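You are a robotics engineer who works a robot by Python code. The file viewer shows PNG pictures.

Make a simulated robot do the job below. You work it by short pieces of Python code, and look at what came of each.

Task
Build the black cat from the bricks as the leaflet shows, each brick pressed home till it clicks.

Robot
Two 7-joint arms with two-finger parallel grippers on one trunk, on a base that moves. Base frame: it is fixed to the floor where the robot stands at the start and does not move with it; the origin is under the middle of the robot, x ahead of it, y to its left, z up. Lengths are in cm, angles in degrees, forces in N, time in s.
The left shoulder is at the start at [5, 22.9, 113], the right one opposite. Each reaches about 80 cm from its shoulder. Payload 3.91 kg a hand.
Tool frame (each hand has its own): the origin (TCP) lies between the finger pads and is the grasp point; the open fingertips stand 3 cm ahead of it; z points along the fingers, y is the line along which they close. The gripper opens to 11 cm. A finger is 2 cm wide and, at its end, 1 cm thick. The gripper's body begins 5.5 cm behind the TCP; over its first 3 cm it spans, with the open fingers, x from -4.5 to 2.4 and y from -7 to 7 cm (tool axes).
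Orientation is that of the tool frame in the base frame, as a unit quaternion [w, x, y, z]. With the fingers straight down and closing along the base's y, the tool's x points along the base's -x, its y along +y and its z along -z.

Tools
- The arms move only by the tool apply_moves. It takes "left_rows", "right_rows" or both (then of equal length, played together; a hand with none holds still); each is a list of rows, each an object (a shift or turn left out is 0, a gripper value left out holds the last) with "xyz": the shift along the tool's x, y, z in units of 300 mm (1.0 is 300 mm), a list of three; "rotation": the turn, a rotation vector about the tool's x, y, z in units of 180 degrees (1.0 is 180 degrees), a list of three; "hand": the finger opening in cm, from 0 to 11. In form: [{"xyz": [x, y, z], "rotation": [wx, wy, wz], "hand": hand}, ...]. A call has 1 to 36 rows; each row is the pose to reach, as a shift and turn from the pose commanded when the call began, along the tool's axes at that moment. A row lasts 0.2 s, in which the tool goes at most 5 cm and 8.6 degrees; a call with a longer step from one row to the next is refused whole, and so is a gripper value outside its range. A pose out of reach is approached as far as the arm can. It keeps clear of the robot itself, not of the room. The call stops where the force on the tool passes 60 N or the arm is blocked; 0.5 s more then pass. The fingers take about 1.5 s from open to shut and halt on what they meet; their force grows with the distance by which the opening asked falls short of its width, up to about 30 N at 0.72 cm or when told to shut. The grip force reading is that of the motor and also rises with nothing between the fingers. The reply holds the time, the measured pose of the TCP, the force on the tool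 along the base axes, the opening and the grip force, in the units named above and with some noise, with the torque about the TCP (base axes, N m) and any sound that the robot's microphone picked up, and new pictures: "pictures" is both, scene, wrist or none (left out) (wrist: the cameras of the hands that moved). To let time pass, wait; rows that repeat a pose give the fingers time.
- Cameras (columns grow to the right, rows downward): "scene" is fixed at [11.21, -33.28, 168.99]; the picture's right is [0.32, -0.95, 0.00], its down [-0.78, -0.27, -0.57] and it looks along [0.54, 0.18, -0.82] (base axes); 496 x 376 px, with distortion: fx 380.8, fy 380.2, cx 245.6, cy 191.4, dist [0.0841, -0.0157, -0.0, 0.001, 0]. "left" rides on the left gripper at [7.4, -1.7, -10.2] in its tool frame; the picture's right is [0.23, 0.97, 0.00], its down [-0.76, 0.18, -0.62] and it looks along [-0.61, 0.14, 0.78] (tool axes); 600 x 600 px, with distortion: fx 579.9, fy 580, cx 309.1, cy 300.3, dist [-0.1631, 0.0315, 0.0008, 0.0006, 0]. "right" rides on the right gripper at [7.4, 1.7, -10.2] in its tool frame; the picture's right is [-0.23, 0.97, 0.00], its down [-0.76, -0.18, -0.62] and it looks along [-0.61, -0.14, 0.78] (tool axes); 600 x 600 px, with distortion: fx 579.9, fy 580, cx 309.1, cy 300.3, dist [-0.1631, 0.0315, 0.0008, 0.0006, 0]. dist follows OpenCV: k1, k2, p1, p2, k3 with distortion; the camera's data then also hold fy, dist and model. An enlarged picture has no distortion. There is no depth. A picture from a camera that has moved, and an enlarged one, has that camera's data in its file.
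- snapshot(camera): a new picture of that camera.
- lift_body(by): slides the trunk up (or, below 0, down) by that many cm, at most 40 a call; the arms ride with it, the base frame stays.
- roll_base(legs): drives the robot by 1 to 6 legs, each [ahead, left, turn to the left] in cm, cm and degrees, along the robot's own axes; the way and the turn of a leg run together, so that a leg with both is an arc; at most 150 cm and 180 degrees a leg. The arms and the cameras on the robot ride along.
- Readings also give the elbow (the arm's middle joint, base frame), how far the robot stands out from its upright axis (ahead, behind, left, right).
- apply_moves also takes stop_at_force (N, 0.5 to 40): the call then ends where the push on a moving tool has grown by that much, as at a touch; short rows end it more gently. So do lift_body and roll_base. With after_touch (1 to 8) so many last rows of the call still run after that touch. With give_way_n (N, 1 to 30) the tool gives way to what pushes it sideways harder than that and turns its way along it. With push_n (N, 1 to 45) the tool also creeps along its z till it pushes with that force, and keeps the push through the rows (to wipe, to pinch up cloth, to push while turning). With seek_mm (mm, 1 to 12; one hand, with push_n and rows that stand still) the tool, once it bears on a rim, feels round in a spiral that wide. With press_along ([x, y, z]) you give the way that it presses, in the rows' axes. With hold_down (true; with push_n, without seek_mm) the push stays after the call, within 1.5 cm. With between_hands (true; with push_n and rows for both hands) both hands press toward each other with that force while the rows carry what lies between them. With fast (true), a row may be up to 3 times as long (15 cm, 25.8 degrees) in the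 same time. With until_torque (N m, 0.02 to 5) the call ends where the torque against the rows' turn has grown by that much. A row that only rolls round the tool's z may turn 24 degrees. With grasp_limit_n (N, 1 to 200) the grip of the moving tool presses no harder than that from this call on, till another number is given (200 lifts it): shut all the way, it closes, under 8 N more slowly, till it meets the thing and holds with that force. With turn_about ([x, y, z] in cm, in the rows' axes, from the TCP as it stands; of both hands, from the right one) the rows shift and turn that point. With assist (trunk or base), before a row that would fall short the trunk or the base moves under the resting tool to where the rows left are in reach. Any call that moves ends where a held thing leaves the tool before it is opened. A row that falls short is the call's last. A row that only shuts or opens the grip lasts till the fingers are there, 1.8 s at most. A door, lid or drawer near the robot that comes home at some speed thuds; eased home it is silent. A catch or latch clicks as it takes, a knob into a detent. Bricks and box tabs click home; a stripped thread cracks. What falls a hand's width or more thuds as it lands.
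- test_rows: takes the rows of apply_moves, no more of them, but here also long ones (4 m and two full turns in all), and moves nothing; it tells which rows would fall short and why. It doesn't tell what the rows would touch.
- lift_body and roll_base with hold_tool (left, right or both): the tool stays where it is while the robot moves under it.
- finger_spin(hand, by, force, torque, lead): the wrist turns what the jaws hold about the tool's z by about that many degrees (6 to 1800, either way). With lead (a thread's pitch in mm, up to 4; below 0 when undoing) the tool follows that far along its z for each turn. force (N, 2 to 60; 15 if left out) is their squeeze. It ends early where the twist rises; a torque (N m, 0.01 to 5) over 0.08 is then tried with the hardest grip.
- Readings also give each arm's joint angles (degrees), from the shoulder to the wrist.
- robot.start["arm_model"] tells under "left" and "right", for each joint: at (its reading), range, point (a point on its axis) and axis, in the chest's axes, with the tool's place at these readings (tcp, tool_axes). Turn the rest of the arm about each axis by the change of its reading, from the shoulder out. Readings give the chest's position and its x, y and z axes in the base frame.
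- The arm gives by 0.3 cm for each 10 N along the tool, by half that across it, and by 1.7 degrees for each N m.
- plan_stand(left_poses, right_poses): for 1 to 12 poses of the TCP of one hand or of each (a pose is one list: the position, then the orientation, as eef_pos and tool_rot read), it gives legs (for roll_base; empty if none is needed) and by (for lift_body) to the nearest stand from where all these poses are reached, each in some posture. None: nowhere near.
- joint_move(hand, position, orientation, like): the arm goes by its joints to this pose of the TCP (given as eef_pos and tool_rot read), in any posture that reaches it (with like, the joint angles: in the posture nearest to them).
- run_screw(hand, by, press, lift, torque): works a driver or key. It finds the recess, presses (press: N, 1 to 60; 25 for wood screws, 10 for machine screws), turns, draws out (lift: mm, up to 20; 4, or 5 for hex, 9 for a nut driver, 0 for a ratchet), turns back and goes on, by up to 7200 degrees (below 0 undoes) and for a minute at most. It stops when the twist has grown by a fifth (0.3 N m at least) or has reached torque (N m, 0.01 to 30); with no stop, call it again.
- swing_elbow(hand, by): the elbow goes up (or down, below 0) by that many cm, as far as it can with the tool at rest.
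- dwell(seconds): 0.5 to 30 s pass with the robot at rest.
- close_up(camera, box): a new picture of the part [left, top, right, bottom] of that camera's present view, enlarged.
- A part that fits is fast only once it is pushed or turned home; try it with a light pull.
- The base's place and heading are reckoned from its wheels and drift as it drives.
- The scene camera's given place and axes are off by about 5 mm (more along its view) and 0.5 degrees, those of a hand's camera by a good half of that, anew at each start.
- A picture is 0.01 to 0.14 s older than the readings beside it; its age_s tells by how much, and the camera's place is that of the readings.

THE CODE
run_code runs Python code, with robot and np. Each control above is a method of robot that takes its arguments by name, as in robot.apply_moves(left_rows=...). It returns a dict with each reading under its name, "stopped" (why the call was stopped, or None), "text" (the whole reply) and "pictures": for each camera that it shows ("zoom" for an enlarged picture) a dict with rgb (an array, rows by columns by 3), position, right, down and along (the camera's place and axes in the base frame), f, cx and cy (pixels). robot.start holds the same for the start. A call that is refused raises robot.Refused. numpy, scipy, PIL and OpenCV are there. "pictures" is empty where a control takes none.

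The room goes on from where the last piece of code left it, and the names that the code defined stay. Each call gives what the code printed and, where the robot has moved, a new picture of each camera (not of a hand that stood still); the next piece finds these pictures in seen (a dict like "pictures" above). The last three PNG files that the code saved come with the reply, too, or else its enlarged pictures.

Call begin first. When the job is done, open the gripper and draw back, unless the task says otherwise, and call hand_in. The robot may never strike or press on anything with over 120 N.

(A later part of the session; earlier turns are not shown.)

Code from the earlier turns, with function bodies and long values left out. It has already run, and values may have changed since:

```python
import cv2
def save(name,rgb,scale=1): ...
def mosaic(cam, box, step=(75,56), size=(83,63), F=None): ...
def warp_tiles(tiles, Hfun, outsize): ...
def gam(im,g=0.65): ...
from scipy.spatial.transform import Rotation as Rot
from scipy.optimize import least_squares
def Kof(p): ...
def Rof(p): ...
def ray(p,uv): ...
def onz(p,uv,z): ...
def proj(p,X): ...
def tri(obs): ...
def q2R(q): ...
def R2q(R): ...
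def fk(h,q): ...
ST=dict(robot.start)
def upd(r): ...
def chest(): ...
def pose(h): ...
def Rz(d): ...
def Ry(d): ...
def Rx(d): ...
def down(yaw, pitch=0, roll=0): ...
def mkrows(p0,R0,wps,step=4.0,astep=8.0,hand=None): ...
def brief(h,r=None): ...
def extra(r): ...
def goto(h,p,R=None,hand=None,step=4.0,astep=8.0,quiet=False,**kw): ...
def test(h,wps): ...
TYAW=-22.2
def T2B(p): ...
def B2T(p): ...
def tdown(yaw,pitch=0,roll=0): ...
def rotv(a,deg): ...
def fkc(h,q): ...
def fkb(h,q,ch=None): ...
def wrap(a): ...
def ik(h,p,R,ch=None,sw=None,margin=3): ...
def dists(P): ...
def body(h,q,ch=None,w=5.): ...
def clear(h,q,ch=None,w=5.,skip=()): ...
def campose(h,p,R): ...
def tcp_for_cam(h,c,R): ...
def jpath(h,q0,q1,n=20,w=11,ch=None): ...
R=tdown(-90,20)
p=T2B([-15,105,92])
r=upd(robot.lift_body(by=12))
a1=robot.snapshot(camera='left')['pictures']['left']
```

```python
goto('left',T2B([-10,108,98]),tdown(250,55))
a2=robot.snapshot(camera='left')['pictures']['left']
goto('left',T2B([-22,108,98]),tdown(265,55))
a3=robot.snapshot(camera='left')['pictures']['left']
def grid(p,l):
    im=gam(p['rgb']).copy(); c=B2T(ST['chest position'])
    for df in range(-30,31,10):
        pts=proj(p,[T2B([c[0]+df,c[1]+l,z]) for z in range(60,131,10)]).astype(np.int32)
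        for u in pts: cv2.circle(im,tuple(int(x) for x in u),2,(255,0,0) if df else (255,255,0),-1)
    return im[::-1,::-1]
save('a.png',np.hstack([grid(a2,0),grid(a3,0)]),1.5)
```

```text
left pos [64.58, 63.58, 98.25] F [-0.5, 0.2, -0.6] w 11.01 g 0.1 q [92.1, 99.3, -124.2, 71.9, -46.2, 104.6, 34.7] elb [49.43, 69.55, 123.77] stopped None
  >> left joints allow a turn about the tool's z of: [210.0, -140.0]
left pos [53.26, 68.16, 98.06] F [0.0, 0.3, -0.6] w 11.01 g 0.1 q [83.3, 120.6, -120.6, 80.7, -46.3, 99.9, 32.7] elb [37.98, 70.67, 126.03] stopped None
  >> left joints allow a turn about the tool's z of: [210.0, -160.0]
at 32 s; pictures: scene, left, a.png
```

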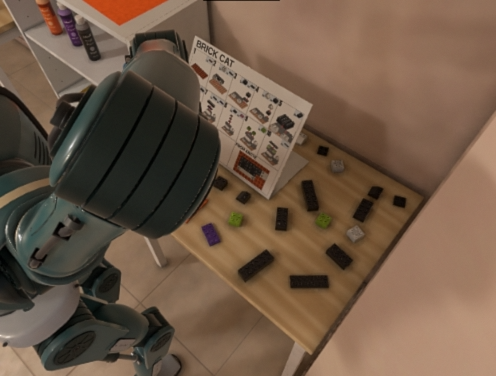

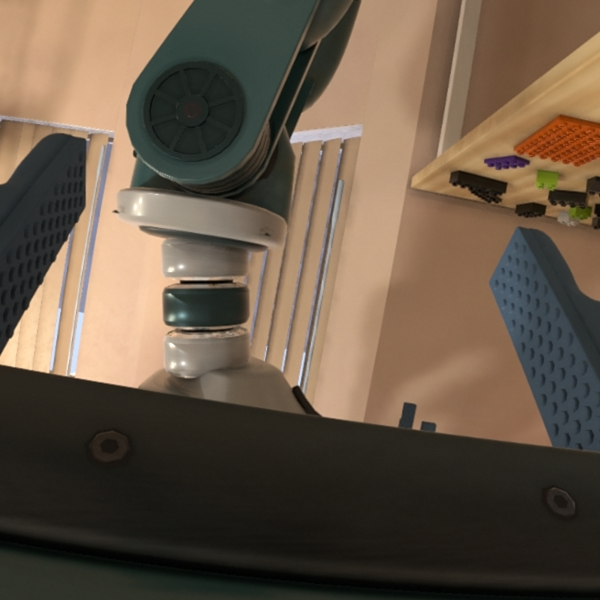

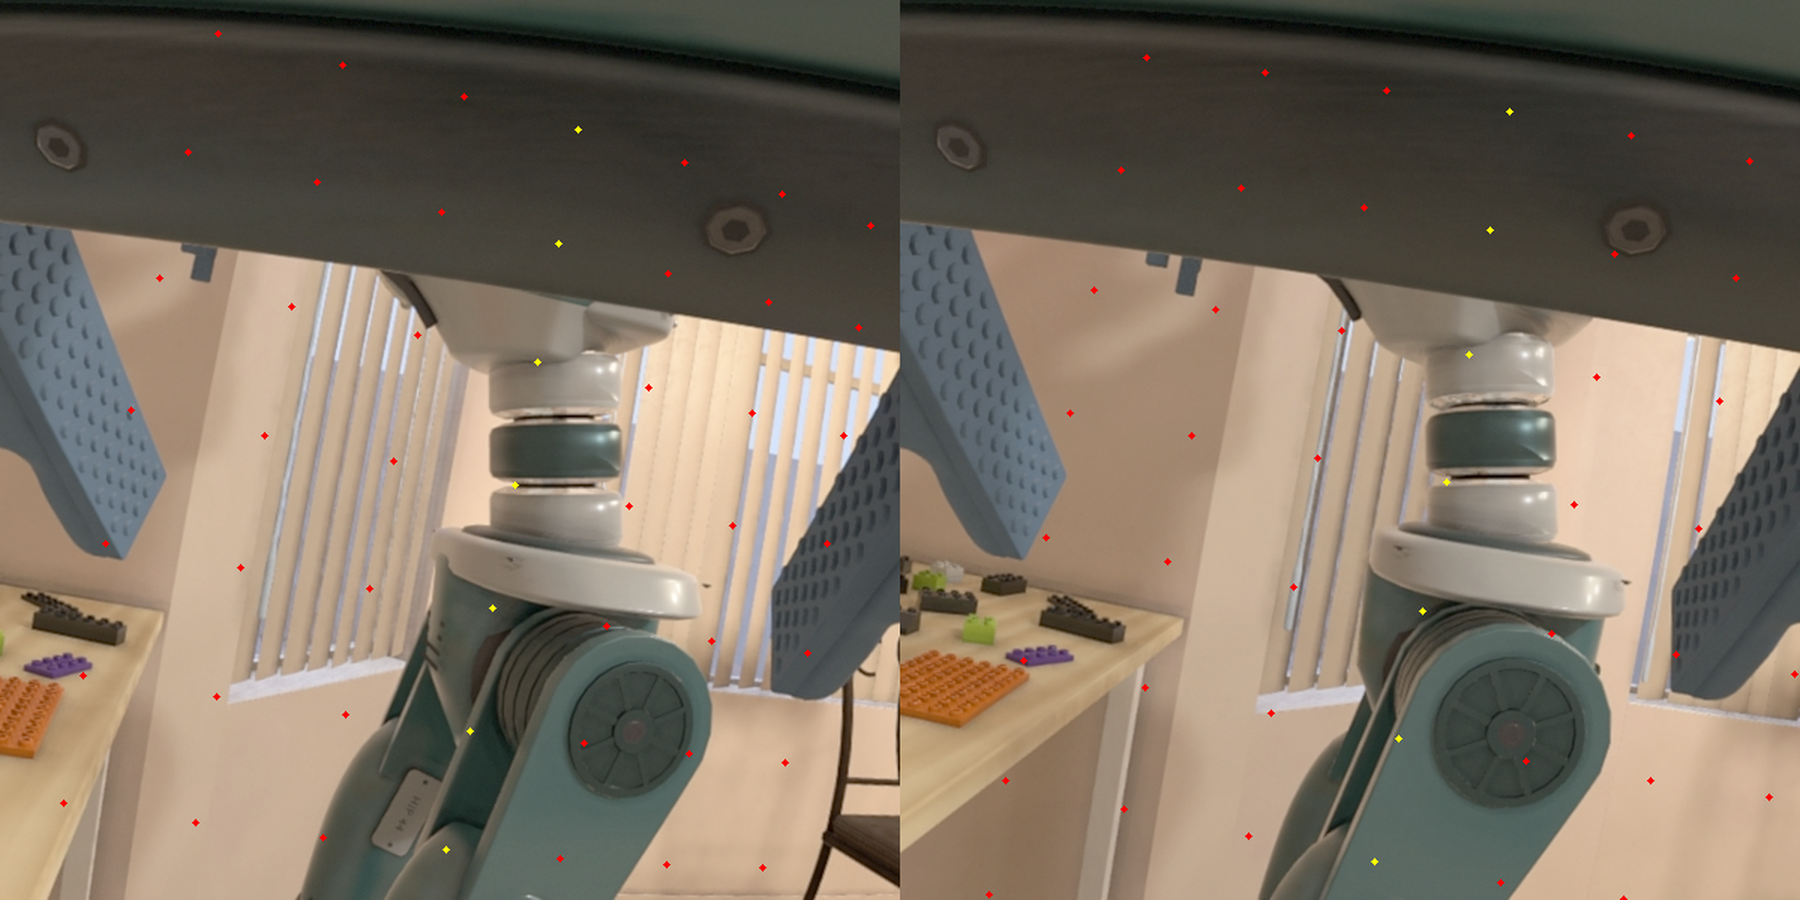

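```python
goto('left',T2B([-5,105,100]),tdown(200,10))
goto('left',T2B([5,80,98]),tdown(60,0))
def choose(h,p,R,pref=None,w=11,show=False,ch=None,q0=None,filt=None):
    q0=np.array(ST[h+'_joint angles'] if q0 is None else q0); out=[]
    for a,q in ik(h,p,R,ch):
        if filt and not filt(q): continue
        c=clear(h,q,ch,w=w); jp=jpath(h,q0,q,w=w,ch=ch)
        out.append((a,q,c,jp))
        if show: print(a,q.round(0),c,jp)
    return out
R=tdown(0); p=T2B([8,36,102])
o=choose('right',p,R,show=True,filt=lambda q:q[5]>0 and q[1]<90)
```

```text
left pos [68.42, 58.6, 99.87] F [0.1, -0.6, -0.3] w 11.01 g 0.1 q [81.7, 108.0, -96.3, 113.8, -88.7, 85.1, 25.6] elb [44.98, 70.38, 126.05] stopped None
  >> left joints allow a turn about the tool's z of: [190.0, -140.0]
left pos [67.37, 31.78, 97.79] F [-0.3, -0.6, -0.7] w 11.01 g 0.0 q [84.4, 68.5, -101.3, 130.8, -102.4, 78.9, -56.0] elb [63.48, 60.82, 123.05] stopped None
  >> left joints allow a turn about the tool's z of: [110.0, -230.0]
70 [  58.   48.  -61.  124. -105.  105. -111.] (5.8, 'rwall', 'upper') ((5.2, 'rwall', 'upper'), array([  1.,  20., 102.]), array([  8.,  36., 119.]))
80 [  71.   51.  -76.  124. -100.   96. -109.] (4.5, 'rwall', 'upper') ((4.1, 'rwall', 'upper'), array([  1.,  21., 102.]), array([  8.,  36., 119.]))
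90 [  85.   52.  -92.  124.  -96.   87. -108.] (4.0, 'rwall', 'upper') ((3.5, 'rwall', 'upper'), array([  1.,  21., 102.]), array([  8.,  36., 120.]))
100 [  99.   51. -107.  124.  -92.   78. -107.] (4.4, 'rwall', 'upper') ((3.3, 'rwall', 'upper'), array([  1.,  22., 102.]), array([  8.,  36., 120.]))
110 [ 111.   47. -121.  124.  -87.   69. -107.] (5.5, 'rwall', 'upper') ((3.4, 'rwall', 'upper'), array([  1.,  22., 102.]), array([  8.,  38., 120.]))
120 [ 120.   42. -133.  124.  -82.   60. -108.] (7.4, 'rwall', 'upper') ((3.4, 'rwall', 'upper'), array([  1.,  23., 102.]), array([  8.,  40., 120.]))
130 [ 128.   35. -143.  124.  -77.   51. -110.] (10.0, 'rwall', 'upper') ((3.4, 'rwall', 'upper'), array([  1.,  24., 102.]), array([  8.,  43., 120.]))
at 39 s; pictures: scene, left
```

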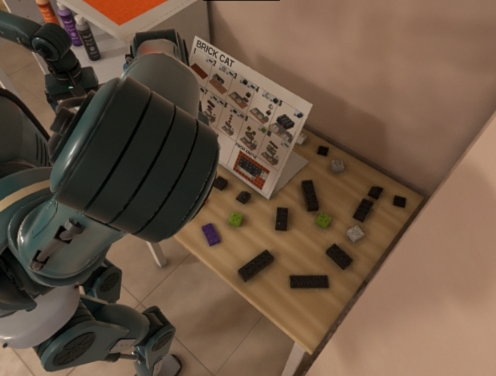

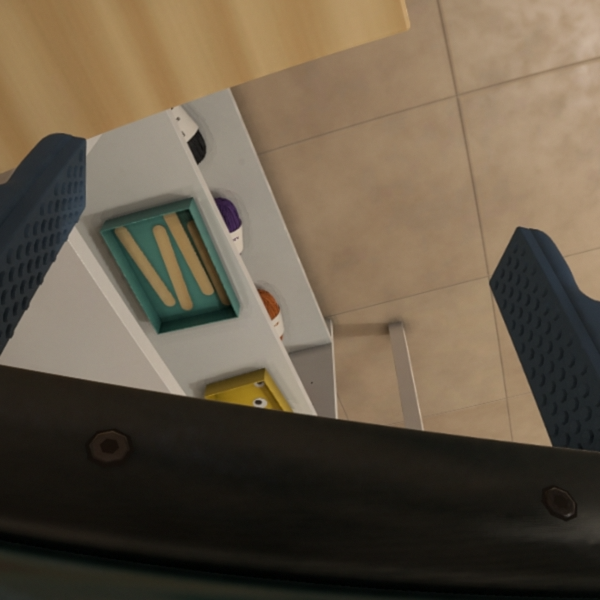

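```python
q0=ST['right_joint angles']
for qm in ([-10,60,0,110,-60,60,-110],[-15,45,0,100,-40,60,-100],[-25,50,10,105,-40,60,-110]):
    p,R,S,E,W=fkb('right',qm); print(qm,B2T(p),B2T(E),jpath('right',q0,qm))
    qe=[-10,12,0,25,-40,10,-110]; print('   ',B2T(fkb('right',qe)[0]),jpath('right',qm,qe))
```

```text
[-10, 60, 0, 110, -60, 60, -110] [  9.821  28.338 100.377] [-24.279   4.596 109.069] ((5.5, 'rwall', 'fore'), array([  1.,  25., 100.]), array([ 10.,  35., 119.]))
    [-13.58   17.889  48.068] ((-4.2, 'table', 'wrist'), array([-14.,  11.,  48.]), array([ 17.,  28., 100.]))
[-15, 45, 0, 100, -40, 60, -100] [ 9.837 29.086 97.995] [-27.276   9.535 102.989] ((3.8, 'rwall', 'fore'), array([ 1., 25., 98.]), array([ 10.,  35., 119.]))
    [-13.58   17.889  48.068] ((-4.2, 'table', 'wrist'), array([-14.,  14.,  48.]), array([14., 29., 98.]))
[-25, 50, 10, 105, -40, 60, -110] [ 7.46  25.754 99.48 ] [-30.068   7.497 106.029] ((4.2, 'rwall', 'fore'), array([ 1., 25., 99.]), array([  9.,  35., 119.]))
    [-13.58   17.889  48.068] ((-3.3, 'table', 'body'), array([-14.,  10.,  48.]), array([12., 26., 99.]))
at 39 s; pictures: none, as the robot has not moved
```

```python
def jmove(h,q,quiet=False):
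    p,R,S,E,W=fkb(h,q)
    r=upd(robot.joint_move(hand=h,position=[float(x) for x in p],orientation=R2q(R),like=[float(x) for x in q]))
    if not quiet or r['stopped']: brief(h,r)
    extra(r); return r
qm=[-55,55,10,115,-40,60,-110]; qn=[-50,25,0,75,-40,40,-110]; qe=[-15,12,0,25,-40,10,-110]
for a,b in((q0,qm),(qm,qn),(qn,qe)):
    p,R,S,E,W=fkb('right',b); print(b,B2T(p),B2T(E),jpath('right',a,b))
```

```text
[-55, 55, 10, 115, -40, 60, -110] [-8.883 30.184 92.58 ] [-36.755   5.905 113.03 ] ((7.9, 'rwall', 'fore'), array([-9., 29., 93.]), array([  3.,  35., 118.]))
[-50, 25, 0, 75, -40, 40, -110] [-20.433  23.566  65.952] [-43.733  18.427 105.087] ((8.9, 'table', 'body'), array([-20.,  23.,  66.]), array([-8., 30., 93.]))
[-15, 12, 0, 25, -40, 10, -110] [-20.295  17.918  47.495] [-29.382  25.019  94.873] ((17.0, 'table', 'cam'), array([-20.,  17.,  47.]), array([-20.,  24.,  66.]))
at 39 s; pictures: none, as the robot has not moved
```

```python
for q in (qm,qn,qe):
    r=jmove('right',q)
    if r['stopped']: break
print(ST['stands out'])
```

```text
Traceback (most recent call last):
  File "code23", line 2, in <module>
    r=jmove('right',q)
  File "code22", line 3, in jmove
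    r=upd(robot.joint_move(hand=h,position=[float(x) for x in p],orientation=R2q(R),like=[float(x) for x in q]))
          ~~~~~~~~~~~~~~~~^^^^^^^^^^^^^^^^^^^^^^^^^^^^^^^^^^^^^^^^^^^^^^^^^^^^^^^^^^^^^^^^^^^^^^^^^^^^^^^^^^^^^
Refused: it found no way there; nothing moved
at 39 s; pictures: scene
```

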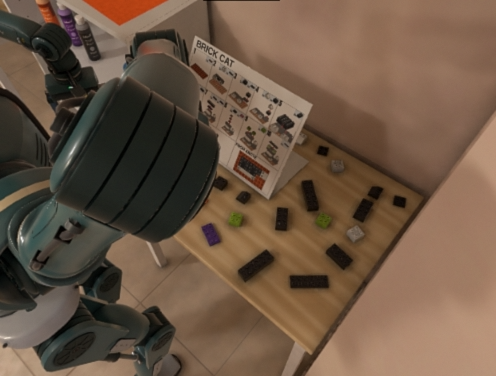

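```python
for qm in ([-30,100,20,125,-42,62,-120],[-35,70,15,120,-40,60,-115],[-45,55,10,110,-40,55,-110]):
    q0=ST['right_joint angles']; jp=jpath('right',q0,qm); print(qm,jp)
    if jp[0][0]<6: break
    try: jmove('right',qm)
    except robot.Refused as e: print('refused',e); break
```

```text
[-30, 100, 20, 125, -42, 62, -120] ((8.3, 'rwall', 'fore'), array([  1.,  31., 109.]), array([  3.,  35., 118.]))
right pos [46.7, -12.37, 108.88] F [-0.1, -1.1, -1.1] w 10.98 g 0.0 q [-28.7, 99.9, 18.8, 125.3, -41.7, 62.0, -120.1] elb [15.99, -32.18, 128.81] stopped None
[-35, 70, 15, 120, -40, 60, -115] ((7.9, 'rwall', 'fore'), array([  2.,  30., 103.]), array([  2.,  31., 109.]))
right pos [46.12, -13.03, 103.53] F [-0.3, -0.1, -0.7] w 10.98 g 0.1 q [-33.6, 69.4, 14.0, 119.7, -40.6, 60.4, -114.6] elb [8.57, -27.74, 114.3] stopped None
[-45, 55, 10, 110, -40, 55, -110] ((8.4, 'rwall', 'fore'), array([-1., 27., 92.]), array([  2.,  30., 103.]))
right pos [41.97, -14.74, 92.41] F [-0.2, 0.1, 0.2] w 10.98 g 0.0 q [-45.0, 56.0, 9.3, 110.0, -38.9, 54.2, -110.8] elb [3.47, -22.19, 111.34] stopped None
at 44 s; pictures: scene, right
```

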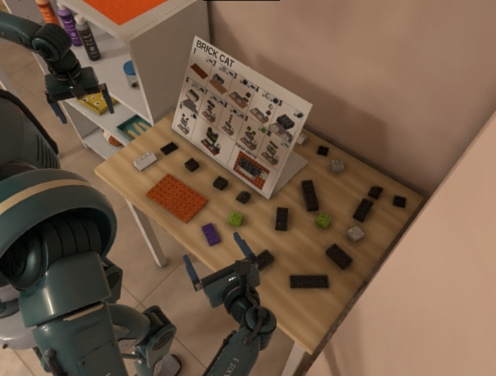

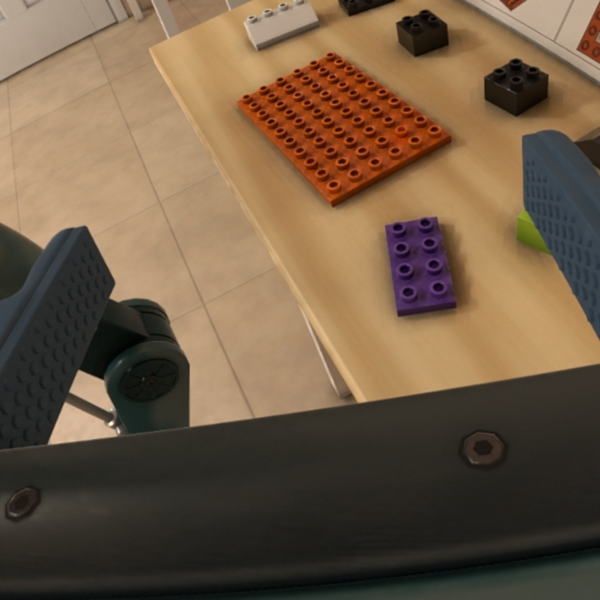

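```python
for qm in ([-52,40,5,95,-40,48,-110],[-48,25,0,72,-40,40,-110],[-32,18,0,48,-40,25,-110],[-20,14,0,28,-40,12,-110]):
    q0=ST['right_joint angles']; jp=jpath('right',q0,qm); print(qm,jp)
    if jp[0][0]<6: break
    try: jmove('right',qm)
    except robot.Refused as e: print('refused',e); break
print(ST['stands out'])
```

```text
[-52, 40, 5, 95, -40, 48, -110] ((6.5, 'table', 'body'), array([-10.,  23.,  79.]), array([-1., 27., 92.]))
right pos [32.91, -14.95, 78.64] F [0.6, 0.7, -0.3] w 10.98 g 0.0 q [-51.7, 40.5, 4.3, 94.7, -38.6, 47.9, -111.1] elb [-0.51, -14.5, 108.22] stopped None
[-48, 25, 0, 72, -40, 40, -110] ((8.7, 'table', 'body'), array([-20.,  22.,  65.]), array([-10.,  24.,  79.]))
right pos [23.08, -11.76, 64.67] F [-0.4, 0.0, 1.5] w 10.98 g 0.0 q [-47.8, 25.7, -1.2, 71.8, -38.2, 39.6, -111.1] elb [0.53, -7.49, 104.31] stopped None
[-32, 18, 0, 48, -40, 25, -110] ((17.2, 'table', 'cam'), array([-20.,  18.,  54.]), array([-20.,  23.,  65.]))
right pos [20.98, -16.04, 53.9] F [0.2, -0.6, 0.6] w 10.98 g 0.0 q [-31.7, 18.1, -0.5, 47.5, -39.0, 25.0, -110.8] elb [7.17, -6.06, 98.73] stopped None
[-20, 14, 0, 28, -40, 12, -110] ((17.7, 'table', 'cam'), array([-24.,  16.,  48.]), array([-20.,  18.,  54.]))
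right pos [17.24, -16.29, 48.16] F [-0.1, 0.1, 0.2] w 10.98 g 0.1 q [-19.4, 13.9, 0.3, 27.1, -39.8, 12.6, -110.8] elb [12.68, -6.24, 95.44] stopped None
[39.5, 29.5, 57.3, 45.0]
at 49 s; pictures: scene, right
```

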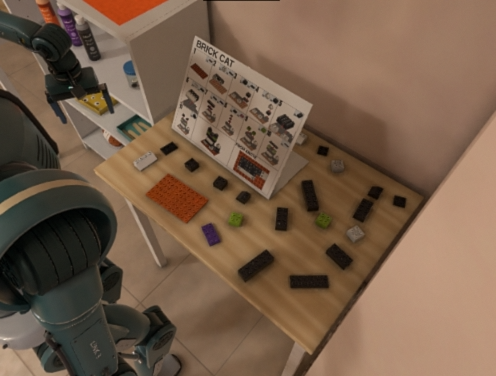

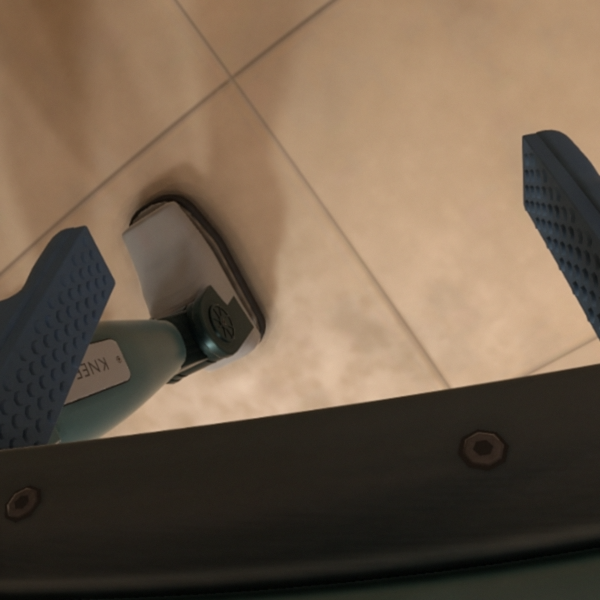

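```python
def base(): 
    x,y,hd=ST['robot x, y, heading']; b=B2T([x,y,0]); return np.array([b[0],b[1],hd-TYAW])
r=upd(robot.roll_base(legs=[[-3,-15,0]])); print(r['stopped'],base())
goto('left',T2B([12,54,88]),tdown(0,0))
r=robot.close_up(camera='left',box=[100,0,500,400])
```

```text
None [-31.094  39.327  -0.2  ]
left pos [64.54, 5.06, 88.28] F [-0.5, -0.3, -0.4] w 11.01 g 0.1 q [77.8, 36.5, -106.2, 99.2, -104.3, 68.6, -112.9] elb [62.18, 32.57, 118.48] stopped None
  >> left joints allow a turn about the tool's z of: [60.0, -290.0]
at 53 s; pictures: scene, right, left, 091_zoom.png
```

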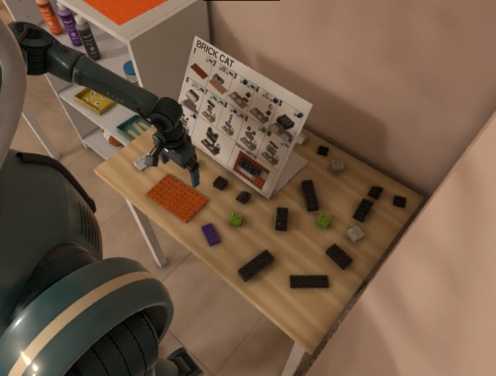

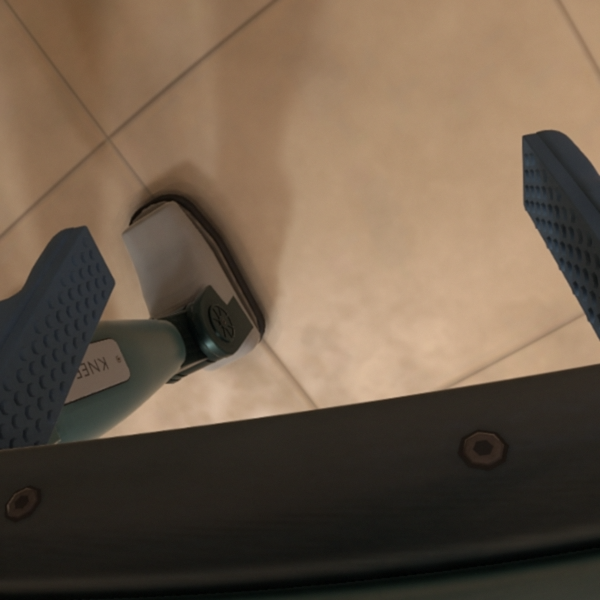

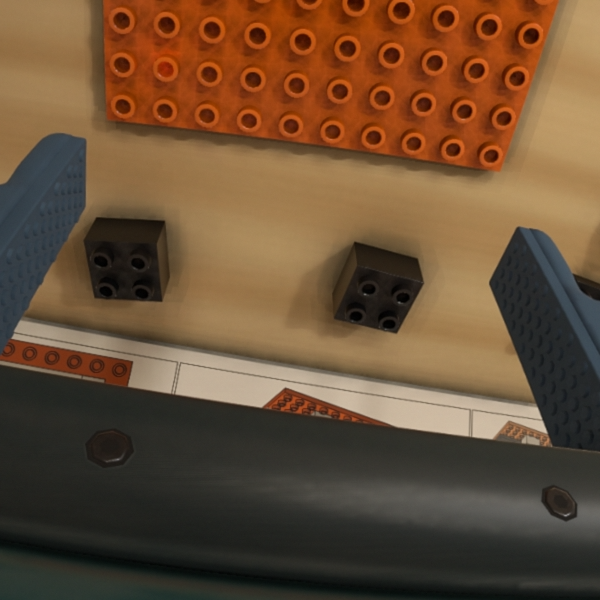

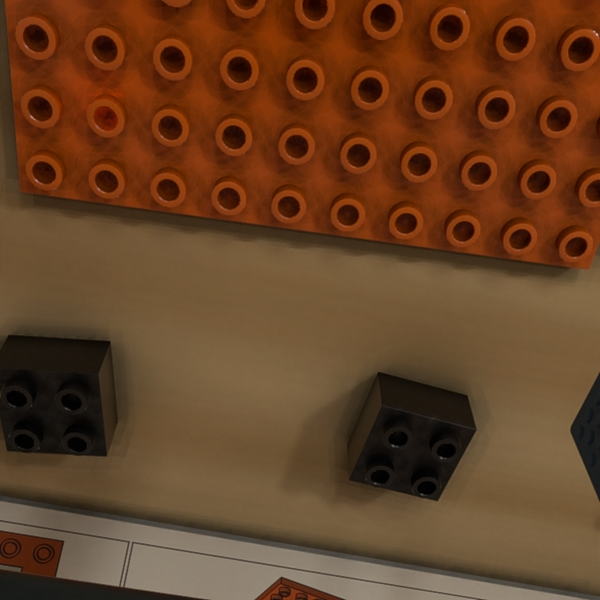

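```python
def shot(h='left',box=None):
    p=(robot.snapshot(camera=h)['pictures'][h] if box is None else robot.close_up(camera=h,box=[int(b) for b in box])['pictures']['zoom'])
    p=dict(p); p['h']=h; p['q']=list(ST[h+'_joint angles']); p['ch']=chest(); p['eef']=pose(h); p['w']=ST[h+'_gripper_width']; return p
def lookat(h,target,R,dist,v=170):
    # TCP so that target appears at picture column 300, row v, at distance dist
    s=1 if h=='left' else -1
    al=np.array([-0.61,0.14*s,0.78]); dn=np.array([-0.76,0.18*s,-0.62])
    d=al+dn*(v-300)/580; d/=np.linalg.norm(d)
    return tcp_for_cam(h,np.array(target)-R@d*dist,R)
PC=T2B([9,54,77.3])
CAL=[]
for yaw,pitch,roll,dist in [(0,0,0,24),(0,-15,0,22),(-35,0,0,26),(0,15,0,30),(45,0,0,22),(90,0,0,24),(90,-15,10,30),(135,0,0,24),(180,0,0,24),(180,-10,-10,28)]:
    R=tdown(yaw,pitch,roll); p=lookat('left',PC,R,dist)
    sol=ik('left',p,R); print(yaw,B2T(p).round(1),len(sol))
    r=goto('left',p,R,quiet=True)
    CAL.append(shot())
save('a.png',np.vstack([np.hstack([c['rgb'][:420] for c in CAL[:5]]),np.hstack([c['rgb'][:420] for c in CAL[5:]])]),0.66)
```

```text
0 [ 6.1 53.4 88.6] 20
  >> left joints allow a turn about the tool's z of: [70.0, -310.0]
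0 [ 9.5 53.6 87.1] 18
  >> left joints allow a turn about the tool's z of: [50.0, -290.0]
-35 [ 5.4 55.5 90.4] 18
  >> left joints allow a turn about the tool's z of: [30.0, -320.0]
0 [-0.6 52.8 92. ] 22
  >> left joints allow a turn about the tool's z of: [120.0, -300.0]
45 [ 7.9 52.2 86.9] 22
  >> left joints allow a turn about the tool's z of: [110.0, -270.0]
90 [ 9.6 51.1 88.6] 20
  >> left joints allow a turn about the tool's z of: [150.0, -220.0]
90 [13.1 52.9 94.4] 20
  >> left joints allow a turn about the tool's z of: [130.0, -210.0]
135 [11.5 52.4 88.6] 19
  >> left joints allow a turn about the tool's z of: [190.0, -180.0]
180 [11.9 54.6 88.6] 22
  >> left joints allow a turn about the tool's z of: [240.0, -140.0]
180 [11.  52.4 92.8] 18
  >> left joints allow a turn about the tool's z of: [260.0, -120.0]
at 67 s; pictures: scene, left, a.png
```

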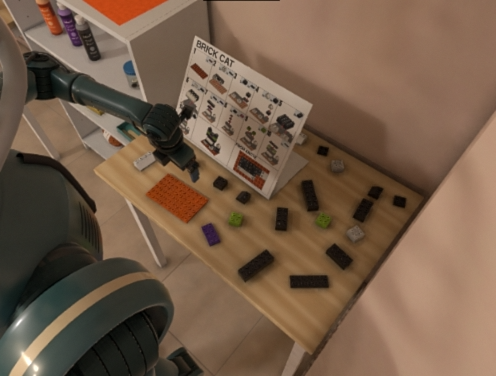

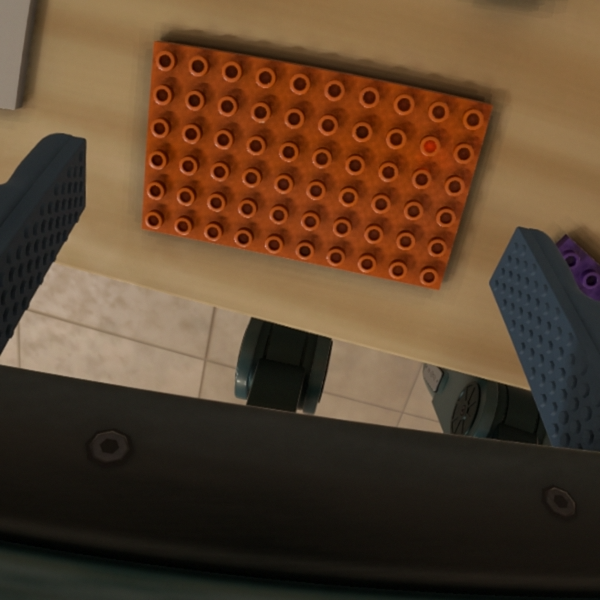

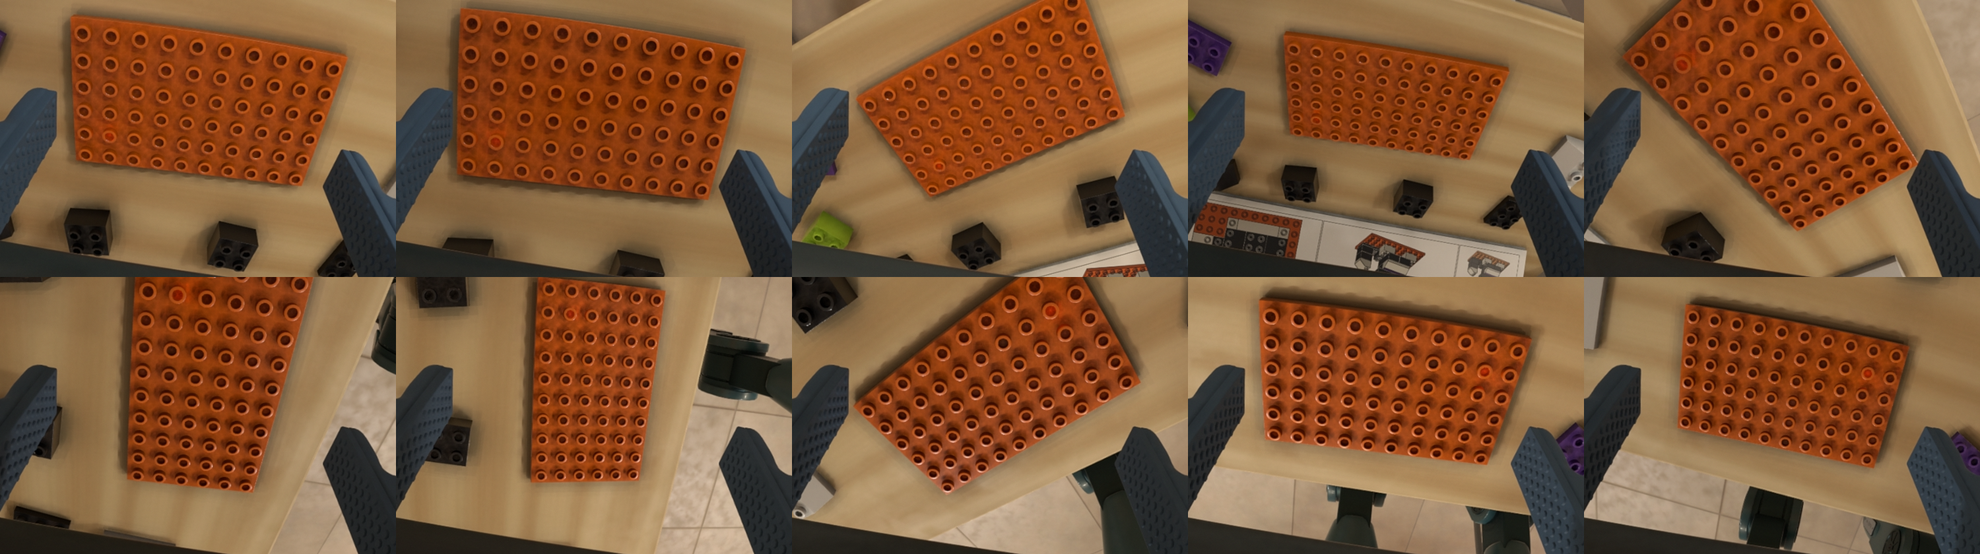

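```python
def rectify(p,c,R=None,size=(20,14),res=0.025,img=None):
    # plane through c, spanned by R[:,0] (image x) and R[:,1] (image y)
    if R is None: R=np.eye(3)
    nx,ny=int(round(size[0]/res))|1,int(round(size[1]/res))|1
    xs=(np.arange(nx)-nx//2)*res; ys=(np.arange(ny)-ny//2)*res
    X,Y=np.meshgrid(xs,ys); P=np.array(c)+X.reshape(-1,1)*R[:,0]+Y.reshape(-1,1)*R[:,1]
    uv=fproj(p,P).astype(np.float32).reshape(ny,nx,2)
    return cv2.remap(p['rgb'] if img is None else img,uv[...,0],uv[...,1],cv2.INTER_CUBIC),xs,ys
def fproj(p,X):
    c=(np.asarray(X,float).reshape(-1,3)-np.array(p['position']))@Rof(p).T
    x=c[:,0]/c[:,2];y=c[:,1]/c[:,2]; k1,k2,p1,p2,k3=p.get('dist',[0]*5); r2=x*x+y*y; k=1+k1*r2+k2*r2*r2+k3*r2**3
    xd=x*k+2*p1*x*y+p2*(r2+2*x*x); yd=y*k+p1*(r2+2*y*y)+2*p2*x*y
    return np.c_[p['f']*xd+p['cx'],p.get('fy',p['f'])*yd+p['cy']]
RV=Rz(TYAW)@np.array([[0,-1,0],[-1,0,0],[0,0,-1.]]).T  # image x = right, y = towards robot
ims=[rectify(c,PC,RV)[0] for c in (CAL[0],CAL[1],CAL[5],CAL[8])]
save('a.png',np.vstack([np.hstack(ims[:2]),np.hstack(ims[2:])]))
```

```text
at 67 s; pictures: a.png
```

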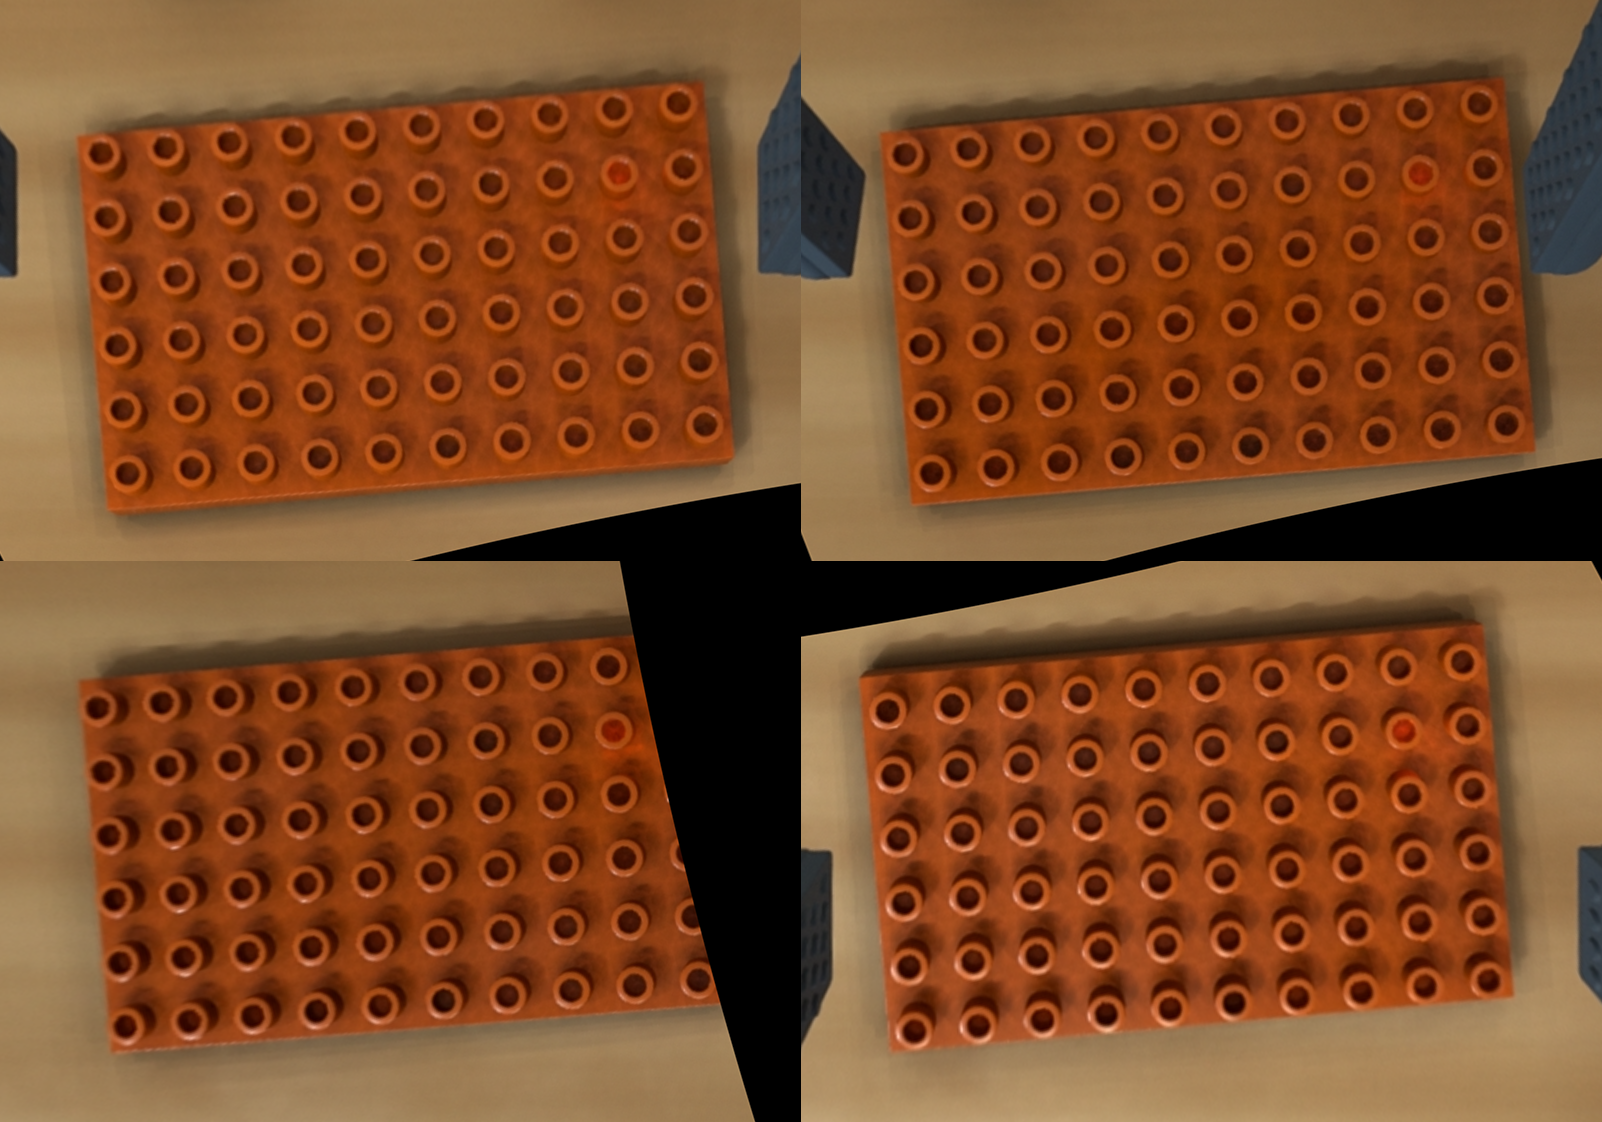

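```python
def ringscore(im,res,ri=0.285,ro=0.45,wo=0.5):
    g=im.astype(np.float32).mean(2) if im.ndim==3 else im.astype(np.float32)
    g=np.log(cv2.GaussianBlur(g,(0,0),0.02/res).clip(0)+8)
    gx=cv2.Sobel(g,cv2.CV_32F,1,0)/8/res; gy=cv2.Sobel(g,cv2.CV_32F,0,1)/8/res
    m=np.hypot(gx,gy); s=1/(m+2.0); gx*=s; gy*=s
    n=int(0.6/res); yy,xx=np.mgrid[-n:n+1,-n:n+1]*res; rr=np.hypot(xx,yy)+1e-9
    wi=np.exp(-0.5*((rr-ri)/0.025)**2); wi/=wi.sum(); w2=np.exp(-0.5*((rr-ro)/0.025)**2); w2/=w2.sum()
    w=wi-wo*w2
    return cv2.filter2D(gx,-1,(w*xx/rr).astype(np.float32))+cv2.filter2D(gy,-1,(w*yy/rr).astype(np.float32))
def findstud(p,c,R,search=0.5,res=0.02):
    im,xs,ys=rectify(p,c,R,size=(2*search+1.4,)*2,res=res)
    sc=ringscore(im,res); X,Y=np.meshgrid(xs,ys); s2=np.where(np.hypot(X,Y)<=search,sc,-9)
    j,i=np.unravel_index(s2.argmax(),s2.shape)
    def sub(a,b,c_): 
        d=a-2*b+c_; return 0 if d>=0 else float(np.clip(0.5*(a-c_)/d,-1,1))
    x=xs[i]+res*sub(*sc[j,i-1:i+2]); y=ys[j]+res*sub(*sc[j-1:j+2,i])
    P=np.array(c)+x*R[:,0]+y*R[:,1]
    return P,fproj(p,P)[0],float(sc[j,i])
def inview(p,P,m=22):
    uv=fproj(p,P); H,W=p['rgb'].shape[:2]
    return (uv[:,0]>m)&(uv[:,0]<W-m)&(uv[:,1]>m)&(uv[:,1]<H-m)
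# plate frame: x along columns (to the right), y to the back, z up; origin = plate centre
def plateR(yaw): return Rz(yaw-90)
G=np.array([[(i-4.5)*1.6,(j-2.5)*1.6,0] for j in range(6) for i in range(10)])
c0=PC+RV@np.array([(403-400)*.025,(290-280)*.025,0]); yaw0=TYAW+4.8
for c in CAL:
    Pw=c0+G@plateR(yaw0).T; ok=inview(c,Pw); d=[]
    for k in np.where(ok)[0]:
        P,uv,s=findstud(c,Pw[k],np.eye(3),0.65)
        if s>0.25: d.append((k,uv,s))
    idx=np.array([x[0] for x in d]); uv=np.array([x[1] for x in d])
    okk,rv,tv,inl=cv2.solvePnPRansac(G[idx],uv,Kof(c),np.array(c['dist'],float),reprojectionError=1.2,flags=cv2.SOLVEPNP_IPPE)
    inl=inl.ravel(); rv,tv=cv2.solvePnPRefineLM(G[idx][inl],uv[inl],Kof(c),np.array(c['dist'],float),rv,tv)
    e=cv2.projectPoints(G[idx][inl],rv,tv,Kof(c),np.array(c['dist'],float))[0].reshape(-1,2)-uv[inl]
    c['idx']=idx[inl]; c['uv']=uv[inl]; c['pnp']=(cv2.Rodrigues(rv)[0],tv.ravel())
    Rw=Rof(c).T@c['pnp'][0]
    print(len(idx),len(inl),e.std().round(2),np.mean([x[2] for x in d]).round(2),np.array(c['position'])+Rof(c).T@tv.ravel(),Rot.from_matrix(Rw).as_euler('xyz',degrees=True))
```

```text
Traceback (most recent call last):
  File "code29", line 33, in <module>
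    inl=inl.ravel(); rv,tv=cv2.solvePnPRefineLM(G[idx][inl],uv[inl],Kof(c),np.array(c['dist'],float),rv,tv)
        ^^^^^^^^^
AttributeError: 'NoneType' object has no attribute 'ravel'
at 67 s; pictures: none, as the robot has not moved
```

```python
def pnp(c,Xm,uv,R0,t0,fs=0.5):
    # object pose in base frame given the camera
    def f(x): return (fproj(c,t0+x[:3]+Xm@(Rot.from_rotvec(x[3:]/10).as_matrix()@R0).T)-uv).ravel()
    s=least_squares(f,np.zeros(6),loss='cauchy',f_scale=fs); e=np.linalg.norm(f(s.x).reshape(-1,2),axis=1)
    return Rot.from_rotvec(s.x[3:]/10).as_matrix()@R0,t0+s.x[:3],e
for c in CAL:
    Pw=c0+G@plateR(yaw0).T; ok=inview(c,Pw); d=[]
    for k in np.where(ok)[0]:
        P,uv,s=findstud(c,Pw[k],np.eye(3),0.65); d.append((k,uv,s))
    d=[x for x in d if x[2]>0.2]
    idx=np.array([x[0] for x in d]); uv=np.array([x[1] for x in d])
    Rw,tw,e=pnp(c,G[idx],uv,plateR(yaw0),c0); inl=e<1.0
    c['idx']=idx[inl]; c['uv']=uv[inl]
    print(len(idx),inl.sum(),np.sqrt((e[inl]**2).mean()).round(2),np.mean([x[2] for x in d]).round(2),tw,Rot.from_matrix(Rw).as_euler('xyz',degrees=True))
```

```text
60 60 0.07 1.05 [61.46   6.341 77.421] [  -0.023   -0.435 -107.486]
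60 60 0.08 1.08 [61.495  6.299 77.334] [  -0.08    -0.464 -107.311]
59 59 0.06 1.04 [61.349  6.351 77.355] [  -0.293   -0.347 -107.566]
60 60 0.06 0.99 [61.363  6.341 77.377] [  -0.071   -0.443 -107.605]
54 54 0.08 1.07 [61.545  6.286 77.342] [   0.171   -0.451 -107.54 ]
53 53 0.07 1.1 [61.683  6.373 77.299] [   0.401   -0.106 -107.559]
56 56 0.05 1.09 [61.878  6.532 77.274] [   0.319   -0.035 -107.386]
58 58 0.07 1.12 [61.765  6.485 77.278] [   0.361    0.25  -107.609]
60 60 0.09 1.11 [61.757  6.631 77.332] [   0.055    0.49  -107.484]
60 60 0.06 1.09 [61.616  6.736 77.436] [  -0.054    0.503 -107.359]
at 67 s; pictures: none, as the robot has not moved
```

```python
def orth(M):
    U,_,Vt=np.linalg.svd(M); return U@Vt
def nomHE(h):
    s=1 if h=='left' else -1
    return orth(np.array([[0.228*s,0.974,0],[-0.761,0.179*s,-0.624],[-0.608,0.142*s,0.781]])),np.array([7.4,-1.7*s,-10.2])
def toolpose(c,src):
    if src=='fk': p,R=fkb(c['h'],c['q'],c['ch'])[:2]
    elif src=='fk0': p,R=fkb(c['h'],c['q'],CH0)[:2]
    elif src=='eef': p,R=c['eef']
    elif src=='cam':
        Rh,th=nomHE(c['h']); R=orth(Rof(c).T)@Rh; p=np.array(c['position'])-R@th
    elif src=='avg':
        L=[toolpose(c,s) for s in('fk','eef','cam')]; p=np.mean([x[0] for x in L],0); R=orth(sum(x[1] for x in L))
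    return p,R
def withHE(c,HE,src):
    p,R=toolpose(c,src); d=dict(c); M=HE[0]@R.T
    d.update(position=p+R@HE[1],right=M[0],down=M[1],along=M[2]); d['tool']=(p,R); return d
CH0=(np.mean([c['ch'][0] for c in CAL],0),orth(sum(c['ch'][1] for c in CAL)))
print([c['ch'][0] for c in CAL])
def calib(CAL,src):
    R0,t0=nomHE(CAL[0]['h'])
    def HEof(x): return (R0@Rot.from_rotvec(x[3:6]/10).as_matrix(),t0+x[:3])
    def per(x):
        out=[]
        for c in CAL:
            cc=withHE(c,HEof(x),src); Rw,tw,e=pnp(cc,G[c['idx']],c['uv'],plateR(yaw0),c0)
            out.append(np.r_[tw,Rot.from_matrix(Rw).as_euler('xyz',degrees=True)])
        return np.array(out)
    # object pose in camera frame is fixed per view
    oc=[]
    for c in CAL:
        cc=withHE(c,(R0,t0),src); Rw,tw,e=pnp(cc,G[c['idx']],c['uv'],plateR(yaw0),c0)
        oc.append((Rof(cc)@Rw,Rof(cc)@(tw-cc['position'])))
    def per(x):
        out=[]
        for c,(Ro,to) in zip(CAL,oc):
            cc=withHE(c,HEof(x),src); out.append(np.r_[cc['position']+Rof(cc).T@to,Rot.from_matrix(Rof(cc).T@Ro).as_euler('xyz',degrees=True)])
        return np.array(out)
    def f(x):
        o=per(x); m=o.mean(0); m[3:5]=0
        return np.r_[((o-m)/[.06,.06,.06,.1,.1,.1]).ravel(),x[:3]/0.3,np.degrees(x[3:]/10)/0.4]
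    s=least_squares(f,np.zeros(6)); o=per(s.x)
    print(src,'dt',s.x[:3],'drot',np.degrees(s.x[3:]/10),'mean',o.mean(0),'sd',o.std(0))
    return HEof(s.x),o
for src in('fk','fk0','eef','cam','avg'): HE,o=calib(CAL,src)
print(o)
```

```text
[array([ 18.8 ,   7.91, 124.45]), array([ 18.78,   7.93, 124.45]), array([ 18.79,   7.91, 124.45]), array([ 18.79,   7.93, 124.48]), array([ 18.78,   7.92, 124.48]), array([ 18.79,   7.91, 124.45]), array([ 18.78,   7.92, 124.45]), array([ 18.78,   7.93, 124.45]), array([ 18.88,   7.85, 124.5 ]), array([ 18.87,   7.86, 124.49])]
fk dt [-0.089  0.006  0.265] drot [ 0.415  0.009 -0.158] mean [  61.525    6.579   76.974    0.      -0.02  -107.611] sd [0.048 0.046 0.067 0.04  0.05  0.071]
fk0 dt [-0.066  0.02   0.275] drot [ 0.417  0.007 -0.153] mean [  61.515    6.579   76.965   -0.      -0.02  -107.607] sd [0.037 0.034 0.051 0.038 0.05  0.072]
eef dt [-0.04   0.027  0.084] drot [ 0.448 -0.021 -0.074] mean [  61.572    6.423   77.218    0.001   -0.018 -107.549] sd [0.033 0.071 0.057 0.065 0.057 0.096]
cam dt [-0.04   0.028  0.344] drot [0.446 0.022 0.047] mean [  61.562    6.502   77.027   -0.035   -0.009 -107.464] sd [0.036 0.055 0.044 0.052 0.044 0.056]
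avg dt [-0.056  0.02   0.232] drot [ 0.436  0.003 -0.062] mean [  61.553    6.502   77.072   -0.011   -0.016 -107.542] sd [0.027 0.048 0.029 0.033 0.029 0.043]
[[  61.538    6.464   77.098   -0.018   -0.072 -107.542]
 [  61.544    6.487   77.035    0.003   -0.063 -107.565]
 [  61.557    6.471   77.052   -0.017   -0.001 -107.547]
 [  61.555    6.523   77.121    0.022   -0.003 -107.477]
 [  61.538    6.486   77.065   -0.018   -0.02  -107.479]
 [  61.529    6.464   77.053    0.008   -0.023 -107.576]
 [  61.536    6.627   77.047   -0.081    0.014 -107.598]
 [  61.529    6.489   77.048   -0.016   -0.015 -107.592]
 [  61.623    6.466   77.104    0.047    0.007 -107.488]
 [  61.577    6.538   77.099   -0.038    0.018 -107.553]]
at 67 s; pictures: none, as the robot has not moved
```

```python
HEL=HE
def cshot(box=None,h='left'): return withHE(shot(h,box),HEL,'avg')
def drive(f,l,hd,**kw):
    b=base(); d=Rz(-b[2])@np.array([f-b[0],l-b[1],0]); legs=[]
    if abs(hd-b[2])>0.5:
        if kw.pop('turn_first',True):
            d=Rz(-hd)@np.array([f-b[0],l-b[1],0]); legs=[[0,0,float(hd-b[2])],[float(d[0]),float(d[1]),0]]
        else: legs=[[float(d[0]),float(d[1]),0],[0,0,float(hd-b[2])]]
    else:
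        kw.pop('turn_first',None); legs=[[float(d[0]),float(d[1]),0]]
    legs=[l_ for l_ in legs if np.abs(l_).max()>0.3]
    r=upd(robot.roll_base(legs=legs,**kw)); print('base',base(),r['stopped']); extra(r); return r
goto('left',T2B([9,58,116]),tdown(110))
print(clear('left',ST['left_joint angles'],w=11))
drive(-16,36,-22)
print(clear('left',ST['left_joint angles'],w=11),clear('right',ST['right_joint angles'],w=11),B2T(ST['left_eef_pos']))
```

```text
left pos [63.16, 9.93, 115.97] F [0.1, -0.3, 0.3] w 11.01 g 0.0 q [95.5, 48.4, -76.8, 113.5, -79.6, 104.3, -3.2] elb [60.96, 38.81, 126.93] stopped None
  >> left joints allow a turn about the tool's z of: [170.0, -180.0]
(25.2, 'shelf', 'finger')
base [-22.77   37.615 -22.4  ] stopped in leg 2: the robot was blocked (the scanner: something stands in the base's way); the commanded pose is now the measured one
  >> stops so far: 1
  >> stopped in leg 2: the robot was blocked (the scanner: something stands in the base's way); the commanded pose is now the measured one
(18.2, 'leaf', 'finger') (26.5, 'rwall', 'upper') [ 21.336  39.424 115.99 ]
at 75 s; pictures: scene, right, left
```

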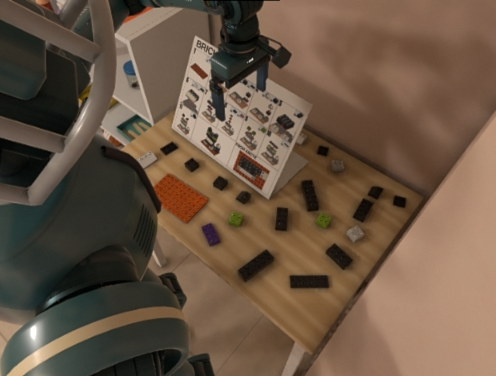

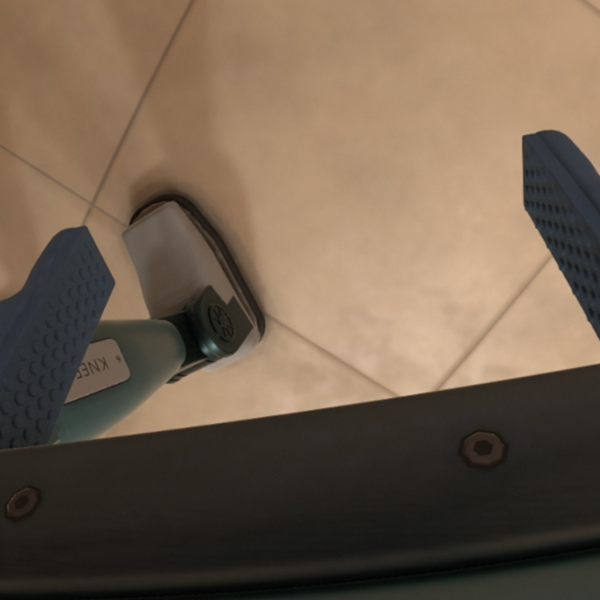

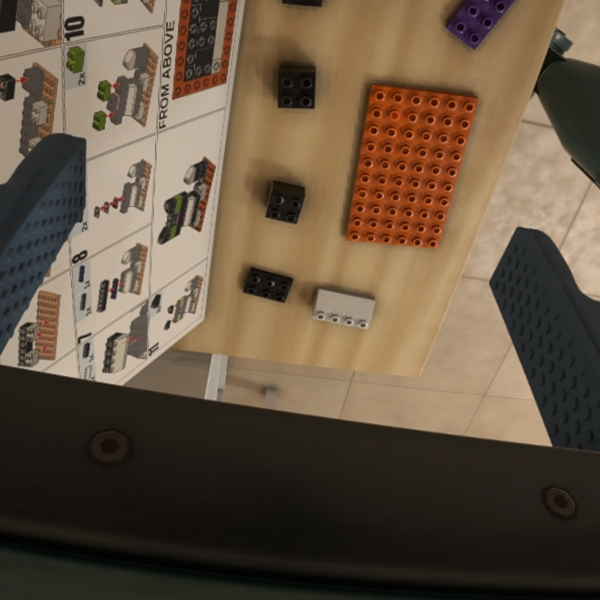

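```python
def plan(h,wps,w=5.,verbose=True,q0=None,ch=None):
    # follow a Cartesian path keeping the joints nearest; report the clearance
    q=np.array(ST[h+'_joint angles'] if q0 is None else q0,float); p0,R0=fkb(h,q,ch)[:2]; worst=(1e9,)
    for pb,Rb in wps:
        rv=Rot.from_matrix(R0.T@Rb).as_rotvec(); n=max(1,int(max(np.linalg.norm(pb-p0)/4,np.degrees(np.linalg.norm(rv))/10)))
        for k in range(1,n+1):
            p=p0+(pb-p0)*k/n; R=R0@Rot.from_rotvec(rv*k/n).as_matrix()
            sol=ik(h,p,R,ch,sw=np.arange(30,181,5),margin=1)
            if not sol: print('unreachable',B2T(p)); return None
            a,qn=min(sol,key=lambda s:np.linalg.norm(s[1]-q))
            if np.abs(qn-q).max()>45: print('jump at',B2T(p),q.round(),qn.round())
            q=qn; worst=min(worst,clear(h,q,ch,w))
        p0,R0=pb,Rb
    if verbose: print('plan ok',worst,'sw',a,q.round())
    return worst,q
R=tdown(90,-8,0); p=tcp_for_cam('left',T2B([46,40,121]),R); print(B2T(p))
plan('left',[(p,R)],w=11); test('left',[(p,R)])
```

```text
[ 44.3    45.908 109.869]
plan ok (6.1, 'frame', 'body') sw 80 [ 88.  43. -78.  61. -90.  94. -50.]
every row is in reach
at 75 s; pictures: scene
```

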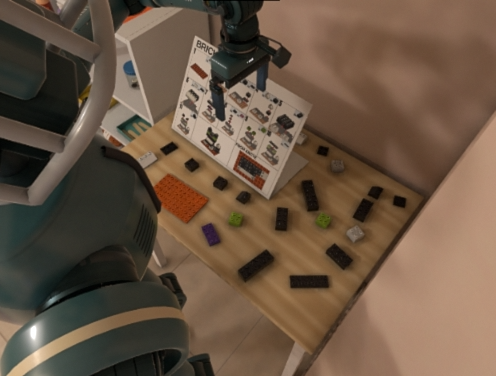

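```python
goto('left',p+[0,0,1.5],R,step=3)
v1=cshot(); save('a.png',gam(v1['rgb'][:450]),2)
```

```text
left pos [91.46, -14.61, 111.15] F [0.3, 0.7, 0.0] w 11.01 g 0.0 q [89.4, 42.8, -77.3, 59.9, -90.3, 95.3, -50.2] elb [76.78, 12.79, 124.71] stopped None
  >> left joints allow a turn about the tool's z of: [120.0, -220.0]
  >> stops so far: 1
at 77 s; pictures: scene, left, a.png
```

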